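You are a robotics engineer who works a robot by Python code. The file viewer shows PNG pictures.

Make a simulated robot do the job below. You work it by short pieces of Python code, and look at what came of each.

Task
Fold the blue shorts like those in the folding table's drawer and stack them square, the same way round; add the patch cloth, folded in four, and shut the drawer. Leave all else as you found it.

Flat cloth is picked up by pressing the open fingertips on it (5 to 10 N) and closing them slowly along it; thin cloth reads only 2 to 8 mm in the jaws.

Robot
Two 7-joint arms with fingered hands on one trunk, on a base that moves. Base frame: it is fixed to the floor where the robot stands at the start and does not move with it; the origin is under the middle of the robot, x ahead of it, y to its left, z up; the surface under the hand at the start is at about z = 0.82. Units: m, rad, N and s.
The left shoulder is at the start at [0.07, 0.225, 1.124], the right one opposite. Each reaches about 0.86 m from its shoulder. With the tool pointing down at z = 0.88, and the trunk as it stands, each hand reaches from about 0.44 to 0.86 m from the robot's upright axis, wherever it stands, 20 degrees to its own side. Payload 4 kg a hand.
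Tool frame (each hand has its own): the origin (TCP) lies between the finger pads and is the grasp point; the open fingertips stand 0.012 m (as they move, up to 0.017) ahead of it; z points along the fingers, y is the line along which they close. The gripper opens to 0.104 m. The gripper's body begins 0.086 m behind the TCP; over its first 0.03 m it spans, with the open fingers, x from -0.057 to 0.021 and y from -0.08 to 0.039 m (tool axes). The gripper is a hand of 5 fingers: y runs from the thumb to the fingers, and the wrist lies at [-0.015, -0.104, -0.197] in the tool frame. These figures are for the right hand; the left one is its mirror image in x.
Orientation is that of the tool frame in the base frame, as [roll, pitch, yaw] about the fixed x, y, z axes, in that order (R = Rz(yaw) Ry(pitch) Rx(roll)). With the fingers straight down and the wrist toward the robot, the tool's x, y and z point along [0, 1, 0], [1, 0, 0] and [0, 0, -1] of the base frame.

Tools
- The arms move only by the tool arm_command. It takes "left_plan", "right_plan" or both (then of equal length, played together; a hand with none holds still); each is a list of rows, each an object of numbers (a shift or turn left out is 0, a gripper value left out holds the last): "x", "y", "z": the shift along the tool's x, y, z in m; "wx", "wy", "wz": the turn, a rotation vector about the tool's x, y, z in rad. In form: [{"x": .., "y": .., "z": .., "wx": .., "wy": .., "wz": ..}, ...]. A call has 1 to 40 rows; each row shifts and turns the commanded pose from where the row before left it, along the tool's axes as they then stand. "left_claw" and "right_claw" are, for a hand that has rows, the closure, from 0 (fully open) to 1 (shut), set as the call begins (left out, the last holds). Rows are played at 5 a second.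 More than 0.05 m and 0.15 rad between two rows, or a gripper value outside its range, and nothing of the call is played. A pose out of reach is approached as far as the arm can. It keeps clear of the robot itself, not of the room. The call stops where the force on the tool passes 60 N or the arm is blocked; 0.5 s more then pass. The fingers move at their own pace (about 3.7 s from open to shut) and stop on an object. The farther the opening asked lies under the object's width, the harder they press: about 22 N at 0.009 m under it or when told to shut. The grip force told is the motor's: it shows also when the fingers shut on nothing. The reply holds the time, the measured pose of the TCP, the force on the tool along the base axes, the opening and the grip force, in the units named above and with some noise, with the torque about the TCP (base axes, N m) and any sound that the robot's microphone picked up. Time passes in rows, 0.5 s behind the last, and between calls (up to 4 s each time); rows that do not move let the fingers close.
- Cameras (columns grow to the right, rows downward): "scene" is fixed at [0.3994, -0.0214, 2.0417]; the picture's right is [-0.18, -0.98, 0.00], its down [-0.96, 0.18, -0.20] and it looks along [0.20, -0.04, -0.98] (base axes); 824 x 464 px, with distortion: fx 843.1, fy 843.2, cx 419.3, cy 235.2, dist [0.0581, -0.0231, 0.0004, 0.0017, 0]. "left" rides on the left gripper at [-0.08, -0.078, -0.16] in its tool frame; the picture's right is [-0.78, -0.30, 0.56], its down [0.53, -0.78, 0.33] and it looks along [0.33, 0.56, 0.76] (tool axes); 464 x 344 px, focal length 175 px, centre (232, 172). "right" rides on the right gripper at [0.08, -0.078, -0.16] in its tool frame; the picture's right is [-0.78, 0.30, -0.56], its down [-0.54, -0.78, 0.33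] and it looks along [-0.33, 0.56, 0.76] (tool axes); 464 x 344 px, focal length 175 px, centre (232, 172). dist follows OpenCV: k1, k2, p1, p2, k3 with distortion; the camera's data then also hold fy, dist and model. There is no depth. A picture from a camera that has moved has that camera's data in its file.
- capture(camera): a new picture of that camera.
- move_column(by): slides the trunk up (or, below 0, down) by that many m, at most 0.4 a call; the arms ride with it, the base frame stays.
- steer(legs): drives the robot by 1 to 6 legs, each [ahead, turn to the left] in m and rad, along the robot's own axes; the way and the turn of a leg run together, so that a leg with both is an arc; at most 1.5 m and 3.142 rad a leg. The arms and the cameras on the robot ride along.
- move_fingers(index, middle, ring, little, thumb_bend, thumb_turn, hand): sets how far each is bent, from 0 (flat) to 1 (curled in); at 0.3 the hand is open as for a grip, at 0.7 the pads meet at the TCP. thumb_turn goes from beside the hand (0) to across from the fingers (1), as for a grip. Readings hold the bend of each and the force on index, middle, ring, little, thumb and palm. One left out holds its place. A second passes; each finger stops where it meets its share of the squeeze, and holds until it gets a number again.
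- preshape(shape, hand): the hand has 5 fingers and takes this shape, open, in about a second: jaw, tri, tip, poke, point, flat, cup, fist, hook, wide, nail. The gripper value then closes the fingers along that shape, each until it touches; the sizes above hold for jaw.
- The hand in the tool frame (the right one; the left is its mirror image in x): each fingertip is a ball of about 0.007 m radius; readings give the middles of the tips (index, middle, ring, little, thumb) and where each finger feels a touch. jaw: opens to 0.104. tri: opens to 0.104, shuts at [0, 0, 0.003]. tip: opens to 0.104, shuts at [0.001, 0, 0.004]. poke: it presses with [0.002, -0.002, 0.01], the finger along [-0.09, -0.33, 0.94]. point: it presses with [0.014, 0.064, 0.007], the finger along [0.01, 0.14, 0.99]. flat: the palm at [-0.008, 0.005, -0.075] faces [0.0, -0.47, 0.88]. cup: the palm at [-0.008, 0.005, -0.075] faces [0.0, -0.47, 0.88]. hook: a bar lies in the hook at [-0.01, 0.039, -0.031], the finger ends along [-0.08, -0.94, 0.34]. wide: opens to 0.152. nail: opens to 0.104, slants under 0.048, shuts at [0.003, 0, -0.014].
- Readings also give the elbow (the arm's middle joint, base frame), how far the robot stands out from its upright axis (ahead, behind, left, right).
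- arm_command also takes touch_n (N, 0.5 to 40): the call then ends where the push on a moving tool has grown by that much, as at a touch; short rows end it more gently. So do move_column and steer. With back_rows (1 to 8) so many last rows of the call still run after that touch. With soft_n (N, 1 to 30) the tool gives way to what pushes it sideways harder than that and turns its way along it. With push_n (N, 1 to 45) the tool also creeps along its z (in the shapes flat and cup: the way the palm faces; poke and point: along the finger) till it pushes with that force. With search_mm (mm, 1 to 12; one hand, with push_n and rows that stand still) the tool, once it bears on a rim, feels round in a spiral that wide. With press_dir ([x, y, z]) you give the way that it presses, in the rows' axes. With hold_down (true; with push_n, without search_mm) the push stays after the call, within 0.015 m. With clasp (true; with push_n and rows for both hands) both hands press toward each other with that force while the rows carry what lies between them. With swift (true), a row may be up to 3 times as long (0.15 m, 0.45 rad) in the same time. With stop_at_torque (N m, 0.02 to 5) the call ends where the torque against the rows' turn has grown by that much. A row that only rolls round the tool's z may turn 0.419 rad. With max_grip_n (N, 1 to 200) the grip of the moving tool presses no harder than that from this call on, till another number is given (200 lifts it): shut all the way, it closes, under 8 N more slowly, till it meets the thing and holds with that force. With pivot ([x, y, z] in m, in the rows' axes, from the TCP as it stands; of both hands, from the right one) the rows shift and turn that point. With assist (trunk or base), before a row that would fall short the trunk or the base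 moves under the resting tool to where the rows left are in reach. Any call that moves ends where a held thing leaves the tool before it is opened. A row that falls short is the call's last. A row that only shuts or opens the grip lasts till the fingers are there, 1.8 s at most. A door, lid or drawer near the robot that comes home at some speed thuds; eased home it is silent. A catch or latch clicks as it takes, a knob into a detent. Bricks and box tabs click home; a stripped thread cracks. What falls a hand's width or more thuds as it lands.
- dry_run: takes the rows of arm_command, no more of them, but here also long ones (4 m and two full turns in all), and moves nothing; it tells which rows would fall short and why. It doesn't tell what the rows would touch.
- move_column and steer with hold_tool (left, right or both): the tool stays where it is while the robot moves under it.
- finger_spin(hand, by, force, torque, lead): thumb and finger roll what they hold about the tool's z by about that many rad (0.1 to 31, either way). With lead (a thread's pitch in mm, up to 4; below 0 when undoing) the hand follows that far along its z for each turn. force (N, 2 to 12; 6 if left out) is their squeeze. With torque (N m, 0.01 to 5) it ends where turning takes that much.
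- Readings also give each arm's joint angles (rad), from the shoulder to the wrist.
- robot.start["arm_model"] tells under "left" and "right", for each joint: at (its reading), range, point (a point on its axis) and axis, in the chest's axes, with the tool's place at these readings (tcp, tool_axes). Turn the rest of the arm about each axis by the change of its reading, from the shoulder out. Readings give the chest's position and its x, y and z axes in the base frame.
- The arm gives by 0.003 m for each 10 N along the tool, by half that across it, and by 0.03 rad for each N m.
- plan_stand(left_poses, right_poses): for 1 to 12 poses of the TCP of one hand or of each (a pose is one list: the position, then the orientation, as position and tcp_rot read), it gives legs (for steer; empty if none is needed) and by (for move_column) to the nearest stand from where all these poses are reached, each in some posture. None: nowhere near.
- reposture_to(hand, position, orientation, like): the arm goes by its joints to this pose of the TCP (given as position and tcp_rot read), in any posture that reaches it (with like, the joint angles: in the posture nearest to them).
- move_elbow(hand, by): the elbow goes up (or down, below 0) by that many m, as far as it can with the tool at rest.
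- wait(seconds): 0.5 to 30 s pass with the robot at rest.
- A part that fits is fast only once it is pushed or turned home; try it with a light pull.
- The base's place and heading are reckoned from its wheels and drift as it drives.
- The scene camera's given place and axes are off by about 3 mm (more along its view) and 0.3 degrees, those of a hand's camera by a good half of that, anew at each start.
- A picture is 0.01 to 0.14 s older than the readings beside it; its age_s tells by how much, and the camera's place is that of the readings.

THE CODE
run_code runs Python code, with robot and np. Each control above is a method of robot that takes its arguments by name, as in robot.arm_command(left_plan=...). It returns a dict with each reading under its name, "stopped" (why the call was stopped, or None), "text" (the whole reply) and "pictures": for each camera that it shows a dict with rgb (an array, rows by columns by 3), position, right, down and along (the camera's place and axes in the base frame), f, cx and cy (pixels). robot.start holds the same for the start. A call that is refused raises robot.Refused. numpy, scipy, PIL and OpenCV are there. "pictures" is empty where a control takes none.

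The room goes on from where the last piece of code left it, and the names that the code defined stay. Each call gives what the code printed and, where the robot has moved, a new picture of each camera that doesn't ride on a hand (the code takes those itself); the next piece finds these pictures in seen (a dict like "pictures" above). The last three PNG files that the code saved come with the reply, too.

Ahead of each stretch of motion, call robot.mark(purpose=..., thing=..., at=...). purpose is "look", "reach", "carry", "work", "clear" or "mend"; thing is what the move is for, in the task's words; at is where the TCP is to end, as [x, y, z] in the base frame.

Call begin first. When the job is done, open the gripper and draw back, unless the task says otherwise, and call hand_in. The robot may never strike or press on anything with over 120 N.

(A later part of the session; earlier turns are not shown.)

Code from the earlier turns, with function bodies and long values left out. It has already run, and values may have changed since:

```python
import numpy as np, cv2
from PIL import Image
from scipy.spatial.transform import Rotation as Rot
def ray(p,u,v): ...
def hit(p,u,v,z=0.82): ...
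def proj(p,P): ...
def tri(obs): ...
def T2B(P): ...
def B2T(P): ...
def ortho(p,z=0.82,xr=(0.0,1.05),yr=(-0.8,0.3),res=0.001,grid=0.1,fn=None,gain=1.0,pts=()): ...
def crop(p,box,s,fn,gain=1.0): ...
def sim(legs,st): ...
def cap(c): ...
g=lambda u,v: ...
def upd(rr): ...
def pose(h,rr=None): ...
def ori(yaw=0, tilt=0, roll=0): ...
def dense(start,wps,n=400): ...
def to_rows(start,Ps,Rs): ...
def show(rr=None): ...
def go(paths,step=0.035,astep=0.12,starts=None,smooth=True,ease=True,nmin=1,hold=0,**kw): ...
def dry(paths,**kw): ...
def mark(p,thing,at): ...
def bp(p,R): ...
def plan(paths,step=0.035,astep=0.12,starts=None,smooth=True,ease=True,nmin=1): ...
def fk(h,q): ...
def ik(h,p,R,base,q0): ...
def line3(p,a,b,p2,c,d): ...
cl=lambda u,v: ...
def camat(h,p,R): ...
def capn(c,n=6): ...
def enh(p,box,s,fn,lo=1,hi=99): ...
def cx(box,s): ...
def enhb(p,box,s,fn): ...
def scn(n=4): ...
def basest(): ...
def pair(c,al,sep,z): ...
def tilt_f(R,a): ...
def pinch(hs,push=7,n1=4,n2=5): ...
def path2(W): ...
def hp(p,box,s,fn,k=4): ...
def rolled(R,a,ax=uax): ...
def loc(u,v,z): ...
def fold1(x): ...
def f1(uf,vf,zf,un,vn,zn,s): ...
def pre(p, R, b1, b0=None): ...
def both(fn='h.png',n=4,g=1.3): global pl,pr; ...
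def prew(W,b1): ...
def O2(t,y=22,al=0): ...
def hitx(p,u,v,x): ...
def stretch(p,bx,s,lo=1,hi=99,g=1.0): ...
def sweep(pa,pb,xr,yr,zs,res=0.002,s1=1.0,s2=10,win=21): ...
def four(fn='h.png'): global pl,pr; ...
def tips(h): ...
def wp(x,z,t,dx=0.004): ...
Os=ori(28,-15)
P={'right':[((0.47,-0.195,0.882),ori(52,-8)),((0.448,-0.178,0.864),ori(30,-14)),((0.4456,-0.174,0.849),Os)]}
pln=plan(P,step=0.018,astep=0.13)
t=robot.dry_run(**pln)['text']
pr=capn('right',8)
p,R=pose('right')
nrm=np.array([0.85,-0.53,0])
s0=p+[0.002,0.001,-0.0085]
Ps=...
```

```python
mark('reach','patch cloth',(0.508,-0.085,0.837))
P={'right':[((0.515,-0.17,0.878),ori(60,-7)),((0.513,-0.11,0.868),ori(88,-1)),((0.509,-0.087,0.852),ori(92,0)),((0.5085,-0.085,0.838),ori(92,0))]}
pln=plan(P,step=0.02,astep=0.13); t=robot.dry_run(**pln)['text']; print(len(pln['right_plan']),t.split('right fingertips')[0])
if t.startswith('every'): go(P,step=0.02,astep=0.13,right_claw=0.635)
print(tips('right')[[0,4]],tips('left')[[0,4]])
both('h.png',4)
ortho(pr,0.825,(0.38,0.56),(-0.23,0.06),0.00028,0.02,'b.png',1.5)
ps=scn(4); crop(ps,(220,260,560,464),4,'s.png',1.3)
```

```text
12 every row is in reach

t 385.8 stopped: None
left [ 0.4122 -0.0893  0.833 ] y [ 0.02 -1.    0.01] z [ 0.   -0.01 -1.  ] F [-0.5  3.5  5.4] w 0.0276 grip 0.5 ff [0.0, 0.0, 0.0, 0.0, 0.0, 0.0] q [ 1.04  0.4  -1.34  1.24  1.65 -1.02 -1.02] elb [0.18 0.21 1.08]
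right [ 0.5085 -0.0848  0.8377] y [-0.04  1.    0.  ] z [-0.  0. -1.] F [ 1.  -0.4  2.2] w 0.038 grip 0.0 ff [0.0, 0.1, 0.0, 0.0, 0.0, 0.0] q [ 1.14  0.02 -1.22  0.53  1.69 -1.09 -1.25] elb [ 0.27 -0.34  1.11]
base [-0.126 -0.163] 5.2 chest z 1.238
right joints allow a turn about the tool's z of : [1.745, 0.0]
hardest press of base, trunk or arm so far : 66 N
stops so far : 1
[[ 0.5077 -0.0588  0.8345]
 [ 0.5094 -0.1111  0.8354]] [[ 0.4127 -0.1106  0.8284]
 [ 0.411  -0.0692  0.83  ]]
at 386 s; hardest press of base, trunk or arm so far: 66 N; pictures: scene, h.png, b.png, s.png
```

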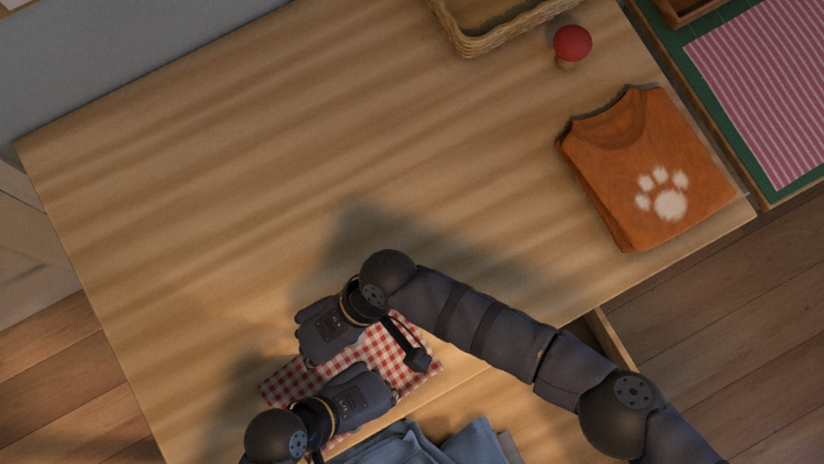

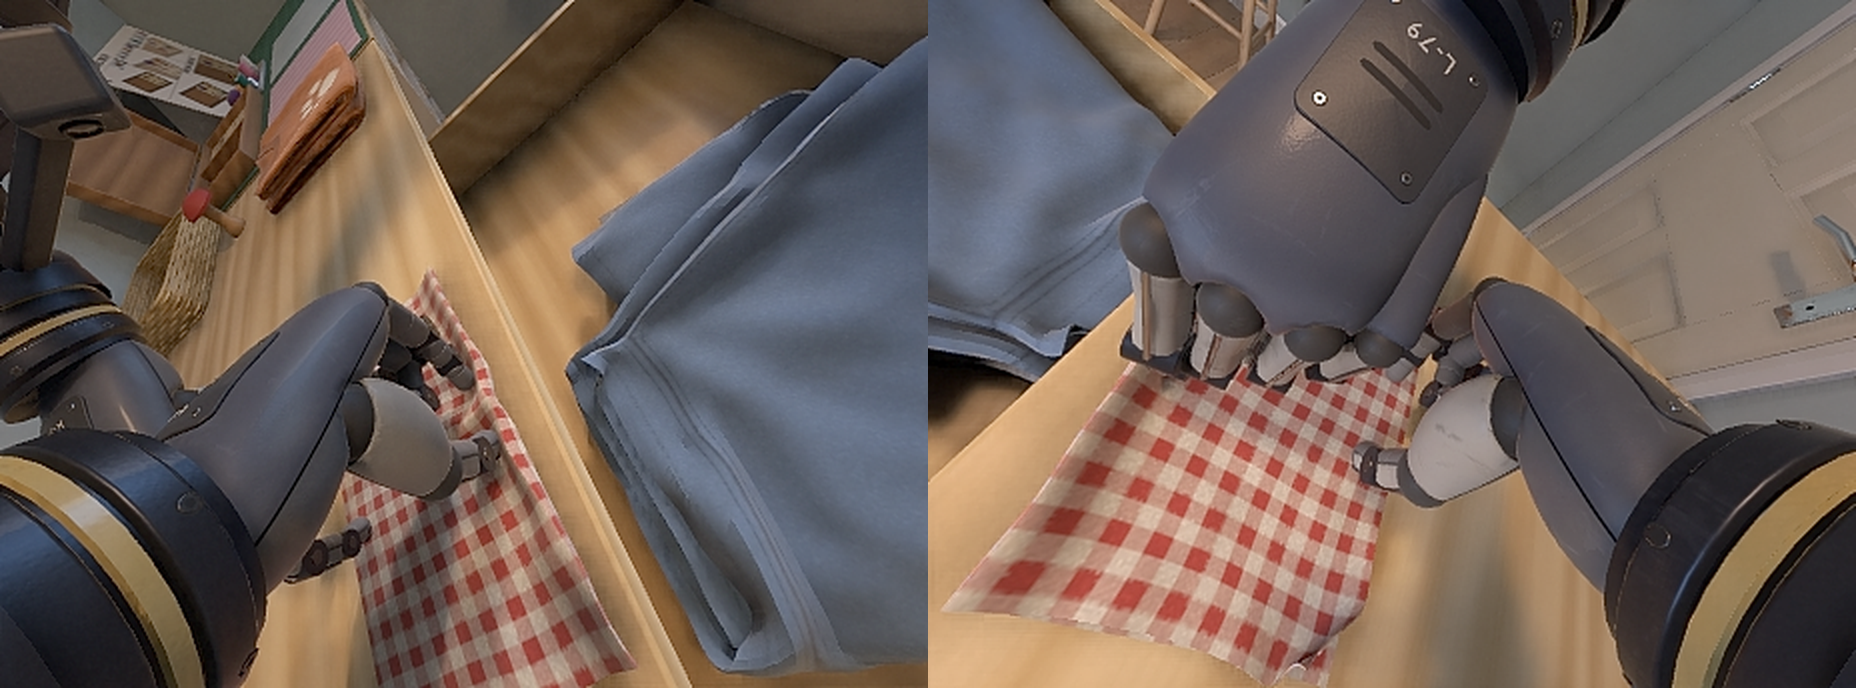

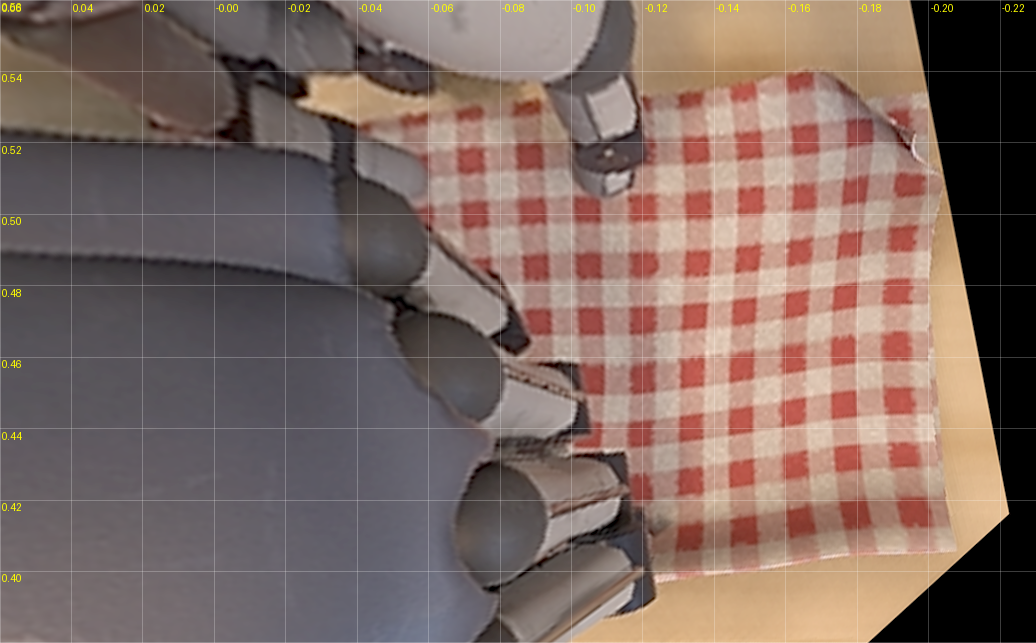

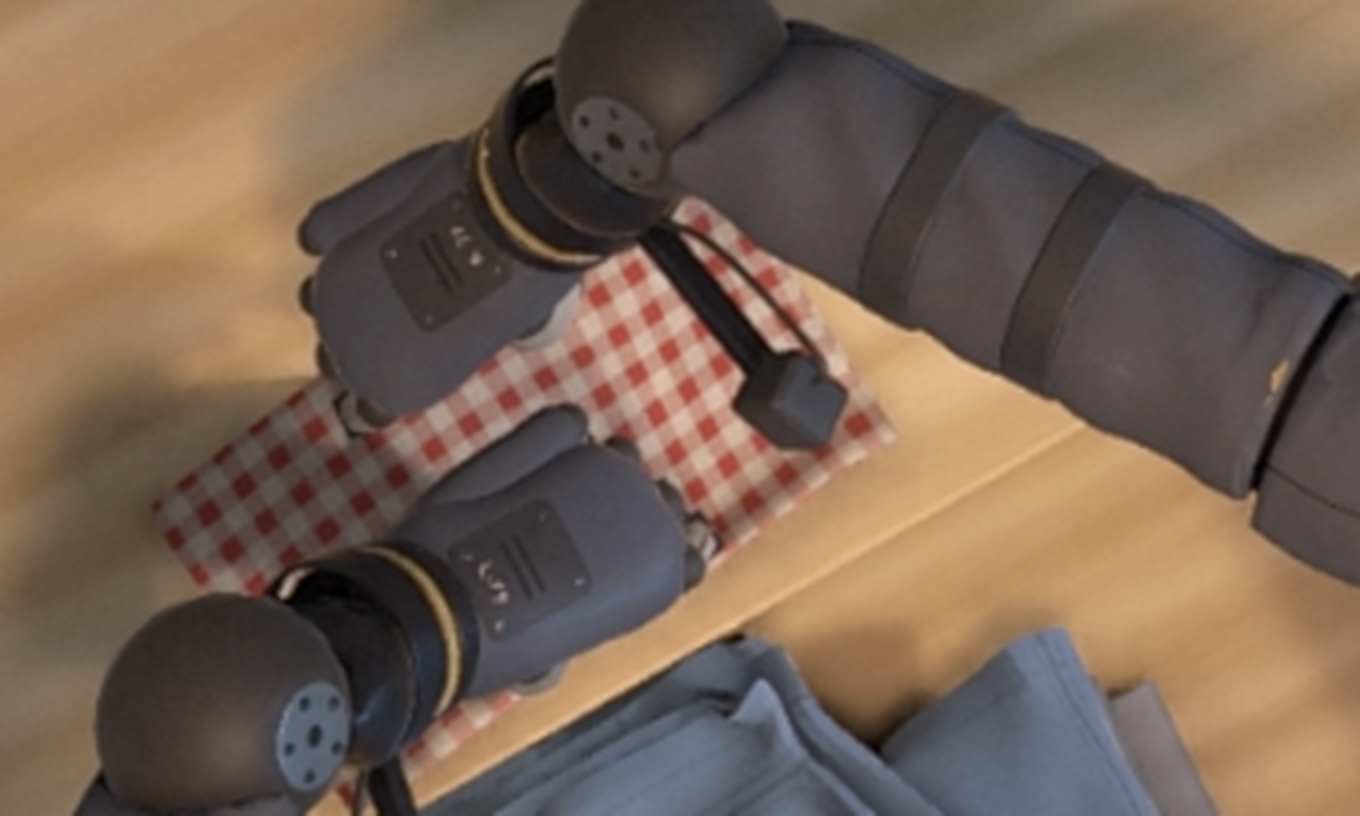

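```python
show()
```

```text
t 385.8 stopped: None
left [ 0.4122 -0.0893  0.833 ] y [ 0.02 -1.    0.01] z [ 0.   -0.01 -1.  ] F [-0.5  3.5  5.4] w 0.0276 grip 0.5 ff [0.0, 0.0, 0.0, 0.0, 0.0, 0.0] q [ 1.04  0.4  -1.34  1.24  1.65 -1.02 -1.02] elb [0.18 0.21 1.08]
right [ 0.5085 -0.0848  0.8377] y [-0.04  1.    0.  ] z [-0.  0. -1.] F [ 1.  -0.4  2.2] w 0.038 grip 0.0 ff [0.0, 0.1, 0.0, 0.0, 0.0, 0.0] q [ 1.14  0.02 -1.22  0.53  1.69 -1.09 -1.25] elb [ 0.27 -0.34  1.11]
base [-0.126 -0.163] 5.2 chest z 1.238
right joints allow a turn about the tool's z of : [1.745, 0.0]
hardest press of base, trunk or arm so far : 66 N
stops so far : 1
at 386 s; hardest press of base, trunk or arm so far: 66 N; pictures: none, as the robot has not moved
```

```python
both('h.png')
ps=scn(4)
ortho(ps,0.82,(0.0,0.7),(-0.5,0.3),0.001,0.1,'o.png',1.3)
print(tips('left'),tips('right'))
```

```text
[[ 0.4127 -0.1106  0.8284]
 [ 0.4209 -0.0851  0.8817]
 [ 0.4371 -0.0814  0.8901]
 [ 0.4478 -0.0795  0.8954]
 [ 0.411  -0.0692  0.83  ]] [[ 0.5077 -0.0588  0.8345]
 [ 0.518  -0.0884  0.885 ]
 [ 0.5335 -0.0914  0.8928]
 [ 0.5444 -0.0915  0.8995]
 [ 0.5094 -0.1111  0.8354]]
at 386 s; hardest press of base, trunk or arm so far: 66 N; pictures: h.png, o.png
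```

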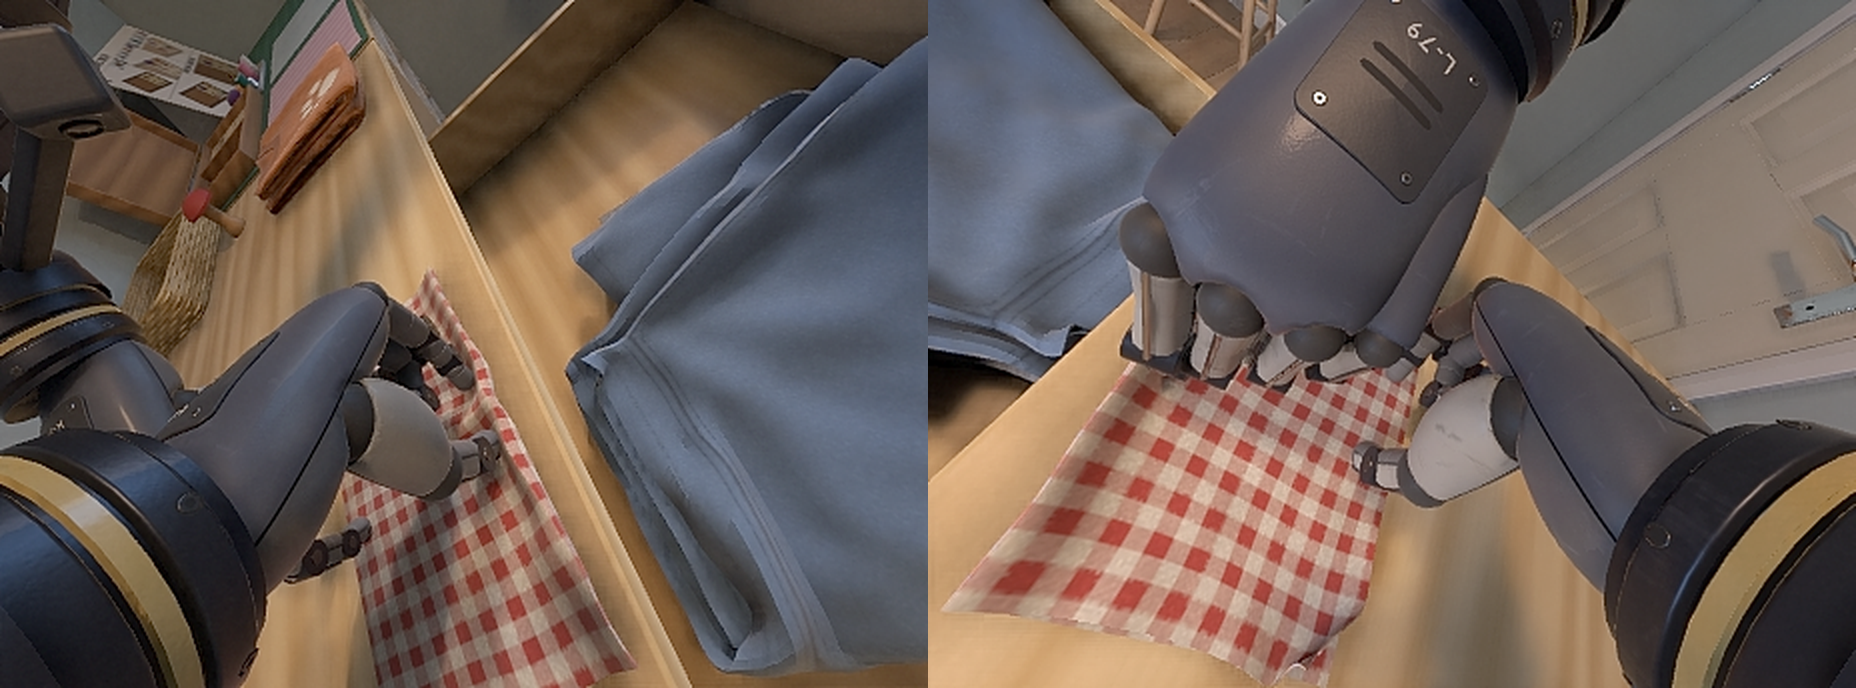

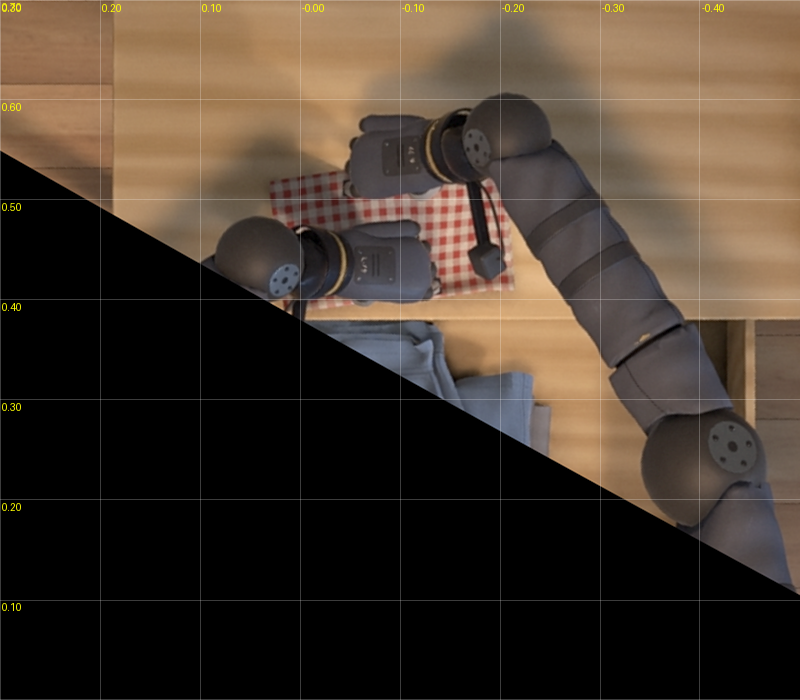

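```python
mark('work','patch cloth',[0.5085,-0.085,0.833])
z=[dict(x=0.)]
r=upd(robot.arm_command(left_plan=z*4,right_plan=z*4,push_n=6.5)); show(r)
r=upd(robot.arm_command(left_plan=z*8,right_plan=z*8,left_claw=1.0,right_claw=1.0,push_n=6.5,max_grip_n=8)); show(r)
both('h.png')
print(tips('left')[[0,4]],tips('right')[[0,4]])
```

```text
t 386.9 stopped: None
left [ 0.4122 -0.0892  0.833 ] y [ 0.02 -1.    0.01] z [ 0.   -0.01 -1.  ] F [-0.7  3.   6.8] w 0.028 grip 0.9 ff [0.1, 0.1, 0.0, 0.1, 0.1, 0.1] q [ 1.04  0.4  -1.34  1.23  1.65 -1.02 -1.02] elb [0.18 0.21 1.08]
right [ 0.5084 -0.0847  0.8337] y [-0.04  1.    0.  ] z [-0.  0. -1.] F [ 2.1 -1.   1.7] w 0.038 grip 0.1 ff [0.0, 0.0, 0.0, 0.0, 0.1, 0.0] q [ 1.14  0.01 -1.21  0.51  1.69 -1.09 -1.27] elb [ 0.26 -0.33  1.11]
base [-0.126 -0.163] 5.2 chest z 1.238
left_mean force : [-1.64, 2.93, 6.12]
right_mean force : [1.76, -0.12, 1.99]
left joints allow a turn about the tool's z of : [1.222, -2.967]
right joints allow a turn about the tool's z of : [1.745, 0.0]
hardest press of base, trunk or arm so far : 66 N
stops so far : 1
t 390.5 stopped: None
left [ 0.412 -0.09   0.831] y [ 0.02 -1.    0.01] z [ 0.   -0.01 -1.  ] F [3.1 2.1 6.3] w 0.018 grip 7.8 ff [0.0, 0.0, 0.1, 0.0, 0.0, 0.0] q [ 1.03  0.4  -1.33  1.23  1.65 -1.02 -1.03] elb [0.18 0.2  1.08]
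right [ 0.508  -0.0855  0.8337] y [-0.04  1.    0.  ] z [-0.  0. -1.] F [ 0.8 -1.6  6.3] w 0.0 grip 7.8 ff [0.1, 0.0, 0.0, 0.0, 0.0, 0.0] q [ 1.14  0.01 -1.21  0.51  1.69 -1.09 -1.26] elb [ 0.27 -0.34  1.11]
base [-0.126 -0.163] 5.2 chest z 1.238
left_mean force : [2.28, 2.98, 6.42]
right_mean force : [1.61, -1.11, 6.3]
left joints allow a turn about the tool's z of : [1.047, -2.967]
right joints allow a turn about the tool's z of : [1.745, 0.0]
hardest press of base, trunk or arm so far : 66 N
stops so far : 1
[[ 0.4113 -0.1     0.8295]
 [ 0.4115 -0.0825  0.83  ]] [[ 0.5069 -0.0811  0.8293]
 [ 0.5083 -0.0941  0.8303]]
at 391 s; hardest press of base, trunk or arm so far: 66 N; pictures: scene, h.png
```

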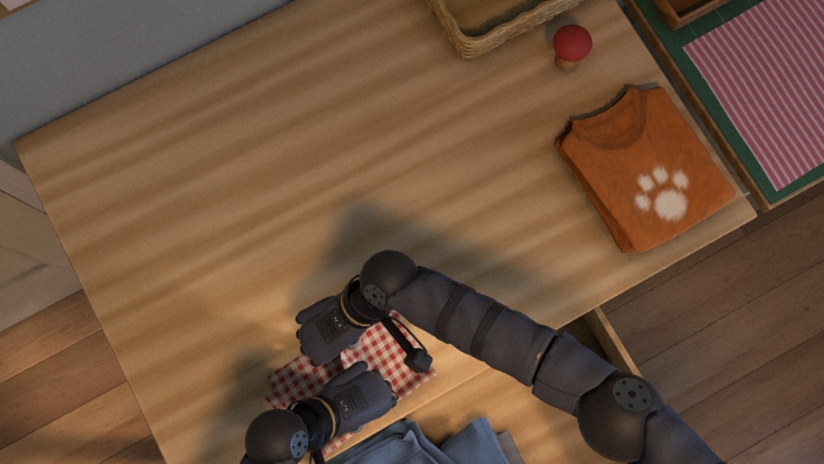

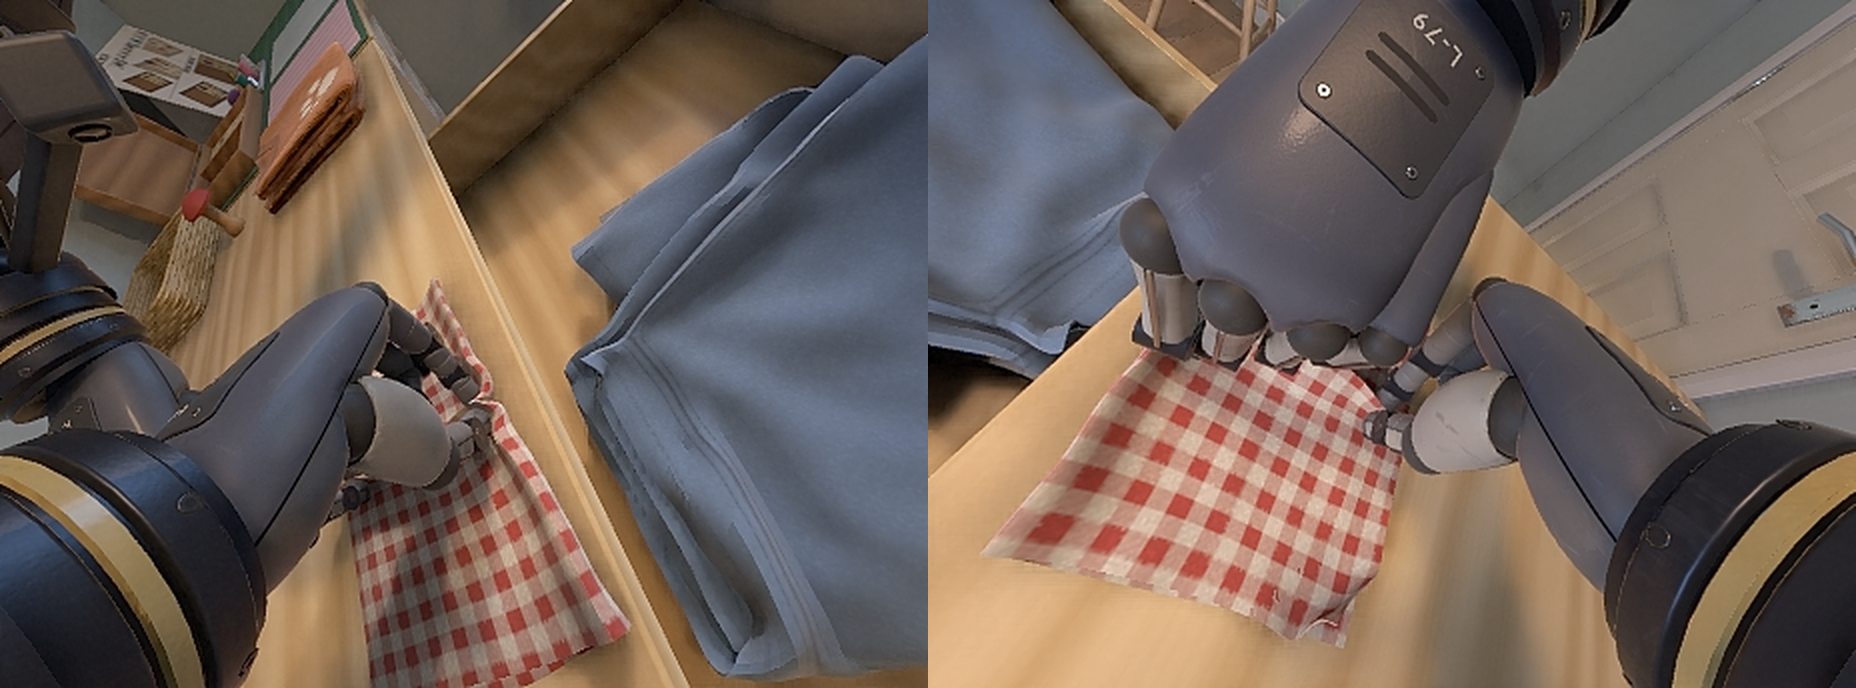

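```python
pL,RL=pose('left'); pR,RR=pose('right')
mark('carry','patch cloth',[0.507,-0.086,0.865])
r=go({'left':[(np.array([0.413,-0.089,0.863]),ori(-89,0))],'right':[(np.array([0.507,-0.086,0.864]),ori(92,0))]},step=0.009,nmin=4)
both('h.png')
print(tips('left')[[0,4]],tips('right')[[0,4]])
```

```text
t 392.0 stopped: None
left [ 0.413  -0.0872  0.8581] y [ 0.01 -1.   -0.  ] z [-0.  0. -1.] F [-0.9 -0.3 -4.8] w 0.0156 grip 8.3 ff [0.0, 0.0, 0.0, 0.0, 0.1, 0.1] q [ 1.07  0.42 -1.32  1.28  1.66 -1.06 -0.98] elb [0.19 0.21 1.09]
right [ 0.5084 -0.0857  0.8596] y [-0.04  1.    0.  ] z [-0.  0. -1.] F [ 1.4 -0.9 -1.5] w 0.0 grip 8.5 ff [0.0, 0.0, 0.0, 0.0, 0.0, 0.0] q [ 1.16  0.07 -1.21  0.64  1.66 -1.11 -1.17] elb [ 0.27 -0.35  1.11]
base [-0.126 -0.163] 5.2 chest z 1.238
left joints allow a turn about the tool's z of : [1.222, -2.967]
right joints allow a turn about the tool's z of : [1.745, -0.175]
hardest press of base, trunk or arm so far : 66 N
stops so far : 1
[[ 0.4113 -0.0969  0.8561]
 [ 0.4127 -0.0819  0.8569]] [[ 0.506  -0.0808  0.856 ]
 [ 0.5087 -0.0943  0.8562]]
at 392 s; hardest press of base, trunk or arm so far: 66 N; pictures: scene, h.png
```

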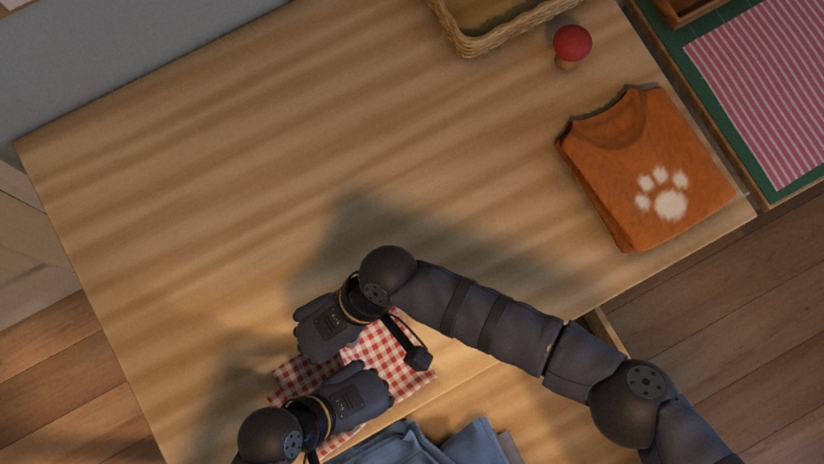

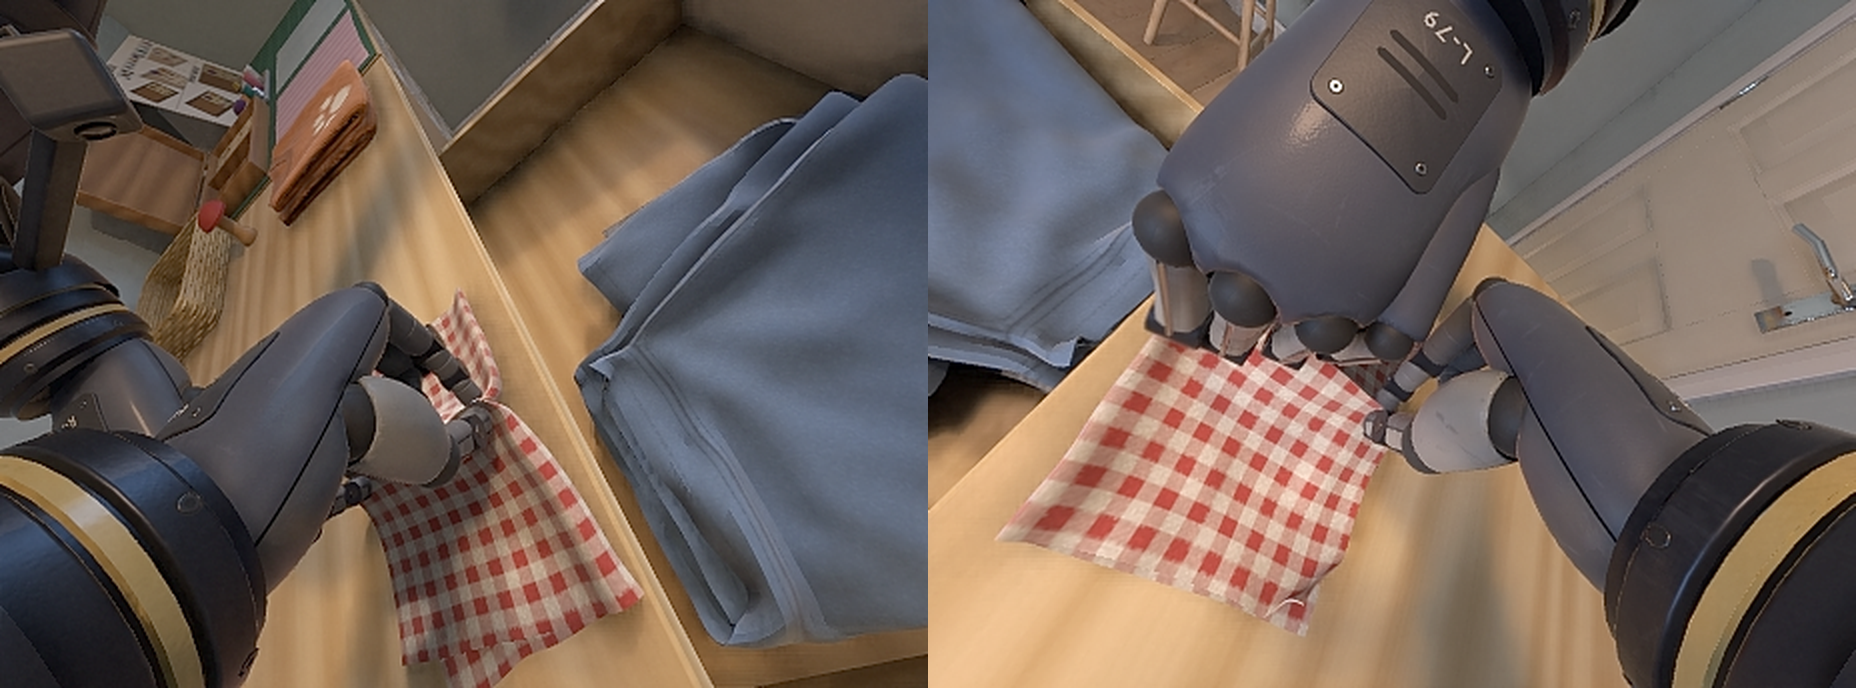

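```python
pl=capn('left',8); pr=capn('right',8); ps=scn(6)
a=stretch(pl,(150,130,340,344),4); b=stretch(pr,(20,150,260,330),4)
I=Image.new('RGB',(a.width+b.width,max(a.height,b.height))); I.paste(a,(0,0)); I.paste(b,(a.width,0)); I.save('a.png')
stretch(ps,(240,280,460,464),5).save('b.png')
```

```text
at 392 s; hardest press of base, trunk or arm so far: 66 N; pictures: a.png, b.png
```

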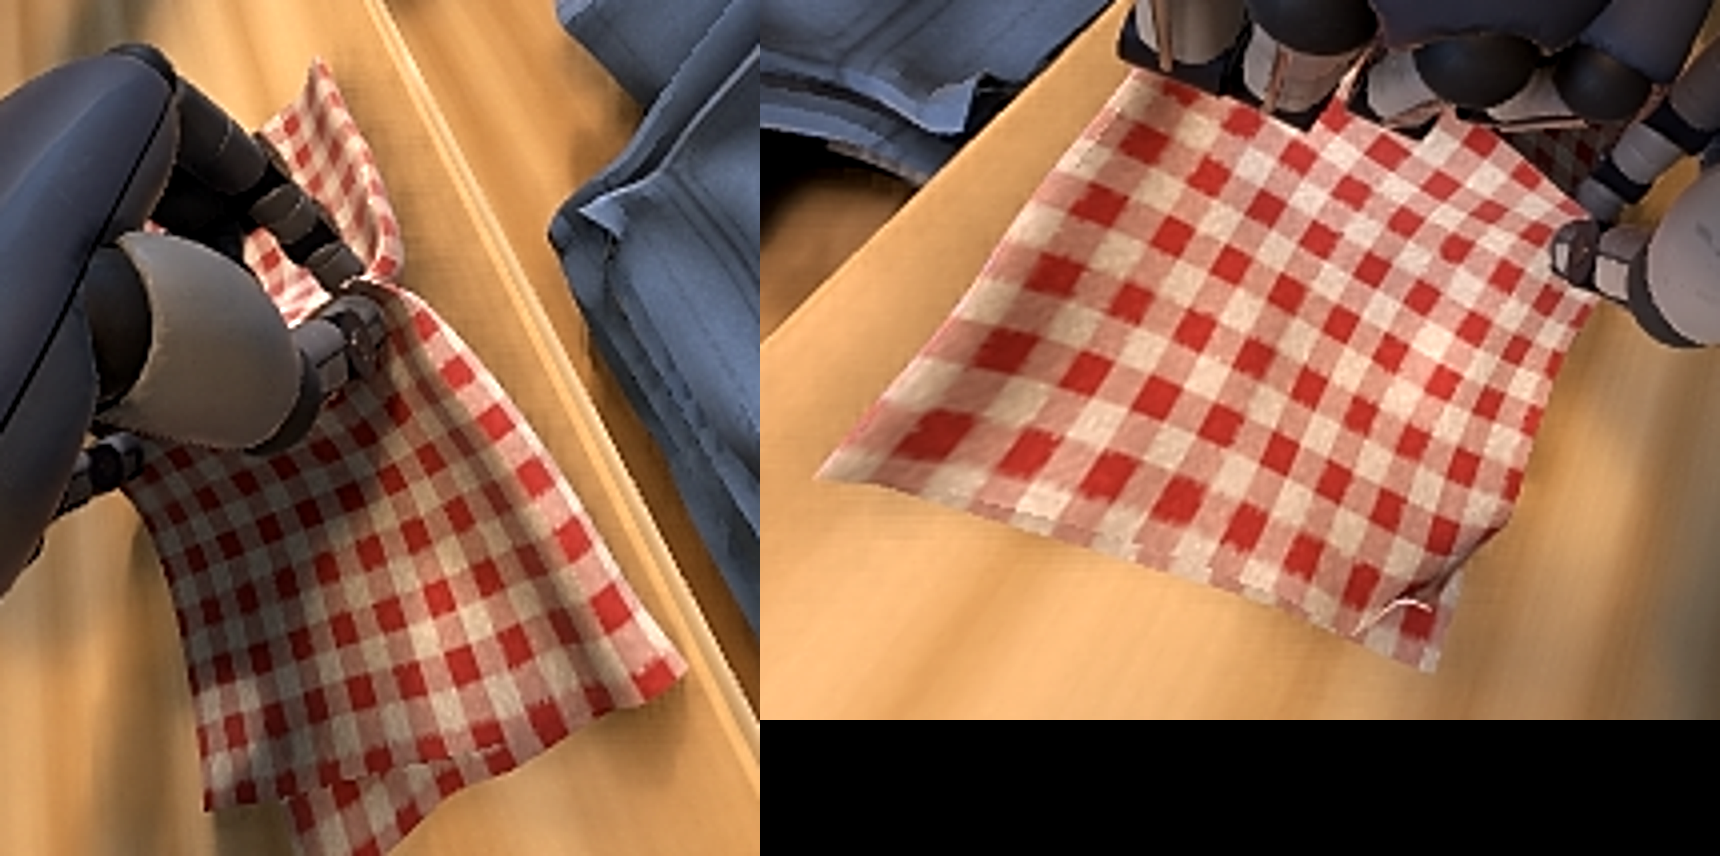

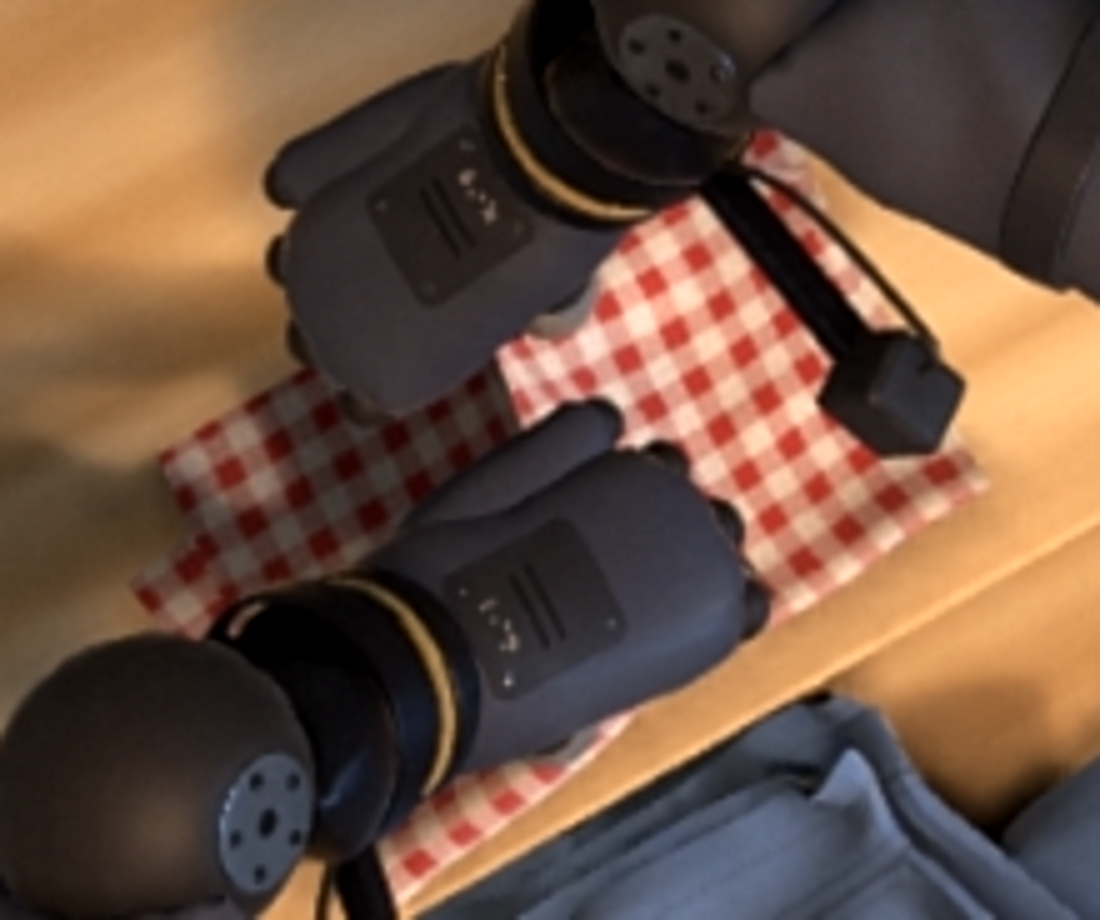

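```python
ortho(ps,0.823,(0.36,0.58),(-0.25,0.08),0.00025,0.02,'o.png',1.5)
A=ortho(pr,0.823,(0.36,0.58),(-0.25,0.08),0.00025,0.02,'o2.png',1.5)
A=ortho(pl,0.823,(0.36,0.58),(-0.25,0.08),0.00025,0.02,'o3.png',1.5)
```

```text
at 392 s; hardest press of base, trunk or arm so far: 66 N; pictures: o.png, o2.png, o3.png
```

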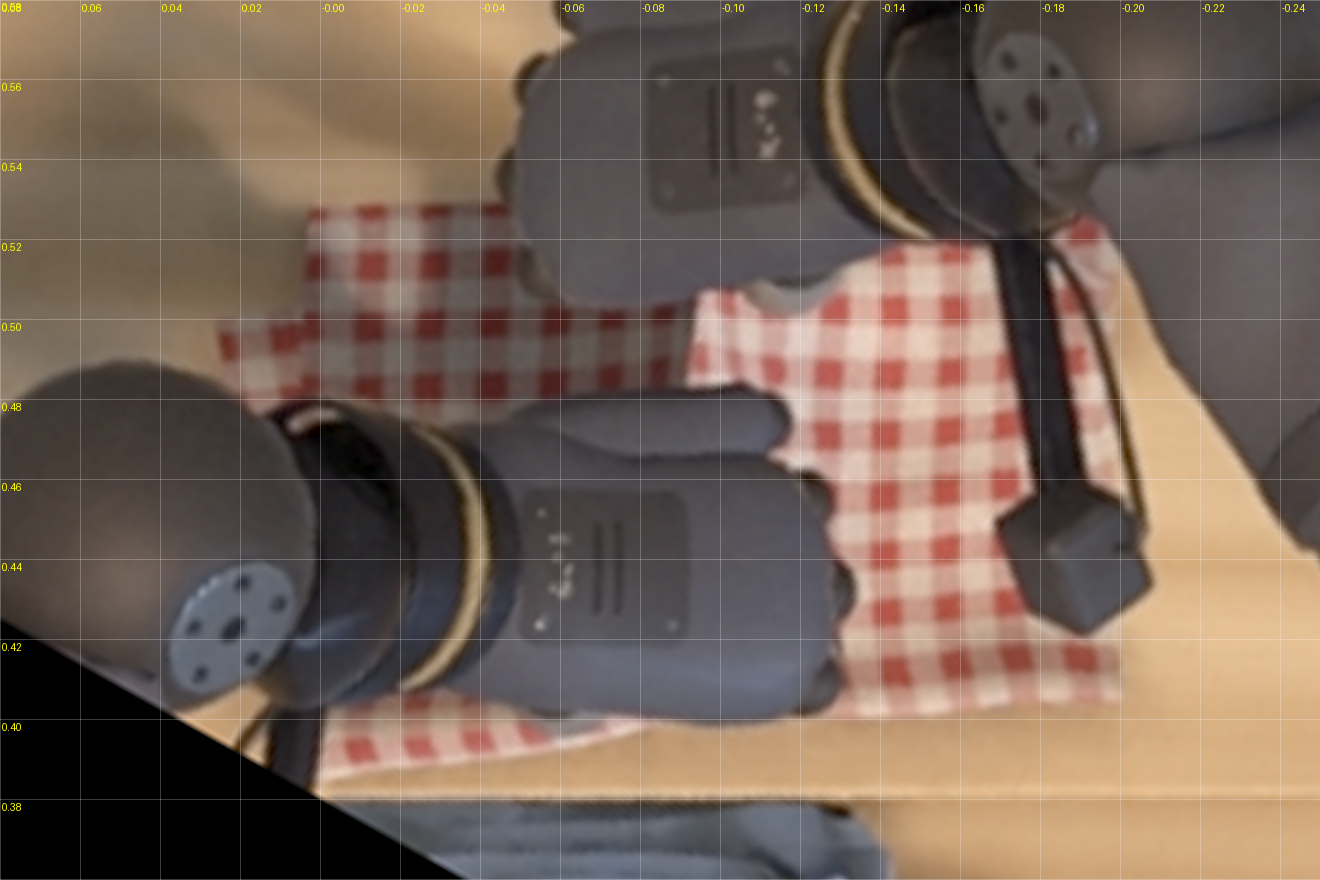

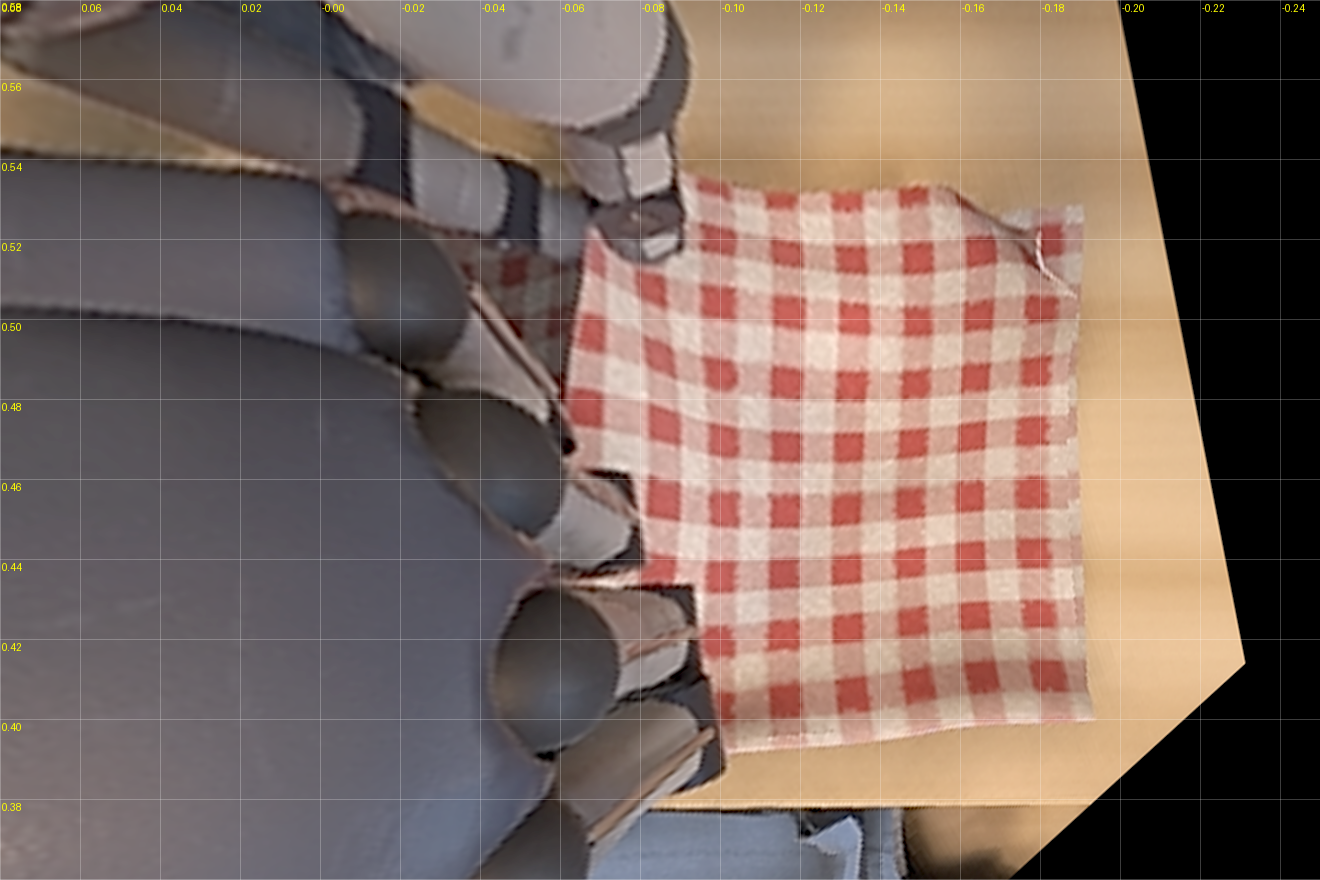

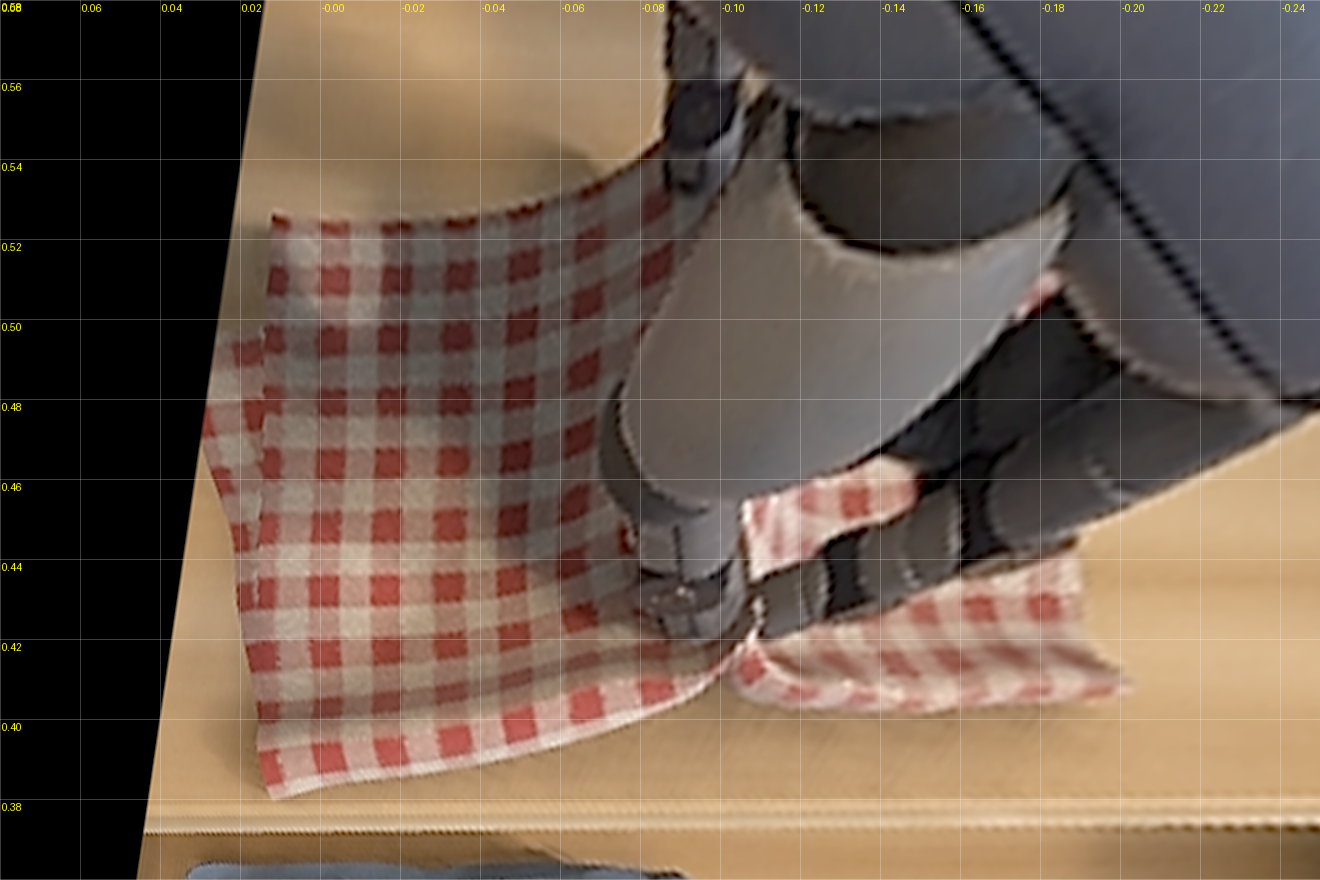

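```python
RLr=Rot.from_euler('y',-18,degrees=True).as_matrix()@ori(-89,0)
P={'left':[(np.array([0.413,-0.089,0.836]),RLr)],'right':[(np.array([0.5085,-0.0855,0.834]),ori(92,0))]}
dry(P,step=0.009,astep=0.07)
mark('mend','patch cloth',[0.5085,-0.0855,0.834])
r=go(P,step=0.009,astep=0.07)
z=[dict(x=0.)]
r=upd(robot.arm_command(right_plan=z*3,push_n=5)); show(r)
r=upd(robot.arm_command(right_plan=z*6,right_claw=0.635,push_n=5)); show(r)
both('h.png'); ps=scn(4)
ortho(ps,0.823,(0.36,0.58),(-0.25,0.08),0.0004,0.02,'o.png',1.5)
print(tips('left')[[0,4]],tips('right')[[0,4]])
```

```text
rows 6
every row is in reach
left fingertips at the last pose, as now bent (base frame): [[0.423, 0.038, 0.833], [0.409, 0.046, 0.893], [0.422, 0.052, 0.906], [0.431, 0.056, 0.913], [0.417, 0.053, 0.834]]
right fingertips at the last pose, as now bent (base frame): [[0.505, 0.084, 0.831], [0.518, 0.081, 0.893], [0.533, 0.085, 0.9], [0.545, 0.088, 0.906], [0.512, 0.072, 0.831]]
t 394.8 stopped: None
left [ 0.4133 -0.0893  0.8351] y [ 0.01 -1.    0.  ] z [ 0.31  0.   -0.95] F [-1.   1.6  2. ] w 0.0124 grip 7.9 ff [0.1, 0.0, 0.1, 0.0, 0.0, 0.0] q [ 0.99  0.52 -1.38  1.52  1.34 -0.76 -0.9 ] elb [0.16 0.24 1.08]
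right [ 0.5074 -0.0853  0.8353] y [-0.04  1.    0.  ] z [-0.  0. -1.] F [ 0.8 -0.7  0. ] w 0.0 grip 8.4 ff [0.0, 0.0, 0.0, 0.2, 0.1, 0.0] q [ 1.13  0.03 -1.2   0.55  1.66 -1.09 -1.24] elb [ 0.26 -0.34  1.1 ]
base [-0.126 -0.163] 5.2 chest z 1.2381
left joints allow a turn about the tool's z of : [2.094, -2.269]
right joints allow a turn about the tool's z of : [1.745, 0.0]
hardest press of base, trunk or arm so far : 66 N
stops so far : 1
t 395.6 stopped: None
left [ 0.4126 -0.0893  0.8352] y [ 0.01 -1.   -0.  ] z [ 0.31  0.01 -0.95] F [0.1 1.5 1.1] w 0.0124 grip 7.9 ff [0.0, 0.0, 0.0, 0.0, 0.0, 0.1] q [ 0.99  0.52 -1.38  1.52  1.34 -0.76 -0.9 ] elb [0.16 0.24 1.08]
right [ 0.5075 -0.0852  0.8337] y [-0.04  1.    0.  ] z [-0.  0. -1.] F [ 0.1 -2.2  5.9] w 0.0 grip 7.8 ff [0.0, 0.0, 0.0, 0.0, 0.0, 0.1] q [ 1.13  0.02 -1.19  0.53  1.67 -1.09 -1.26] elb [ 0.26 -0.34  1.1 ]
base [-0.126 -0.163] 5.2 chest z 1.2381
left_mean force : [-0.96, 1.38, 1.47]
right_mean force : [0.9, -1.12, 2.9]
right joints allow a turn about the tool's z of : [1.745, 0.0]
hardest press of base, trunk or arm so far : 66 N
stops so far : 1
t 397.9 stopped: None
left [ 0.4125 -0.0891  0.8352] y [ 0.01 -1.   -0.  ] z [ 0.31  0.01 -0.95] F [-0.3  0.9  0.7] w 0.0124 grip 7.4 ff [0.1, 0.1, 0.1, 0.0, 0.0, 0.0] q [ 0.99  0.52 -1.38  1.52  1.34 -0.76 -0.9 ] elb [0.16 0.24 1.08]
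right [ 0.5076 -0.0851  0.8324] y [-0.04  1.    0.  ] z [-0.  0. -1.] F [-0.6 -1.7  6.2] w 0.0276 grip 0.7 ff [0.0, 0.0, 0.0, 0.1, 0.0, 0.0] q [ 1.13  0.01 -1.19  0.52  1.66 -1.09 -1.26] elb [ 0.26 -0.34  1.1 ]
base [-0.126 -0.163] 5.2 chest z 1.2381
left_mean force : [-0.51, 1.04, 0.92]
right_mean force : [0.2, -1.76, 4.44]
right joints allow a turn about the tool's z of : [1.745, 0.0]
hardest press of base, trunk or arm so far : 66 N
stops so far : 1
[[ 0.4117 -0.0985  0.8325]
 [ 0.4114 -0.0826  0.8345]] [[ 0.5063 -0.0651  0.8281]
 [ 0.5084 -0.103   0.8305]]
at 398 s; hardest press of base, trunk or arm so far: 66 N; pictures: scene, h.png, o.png
```

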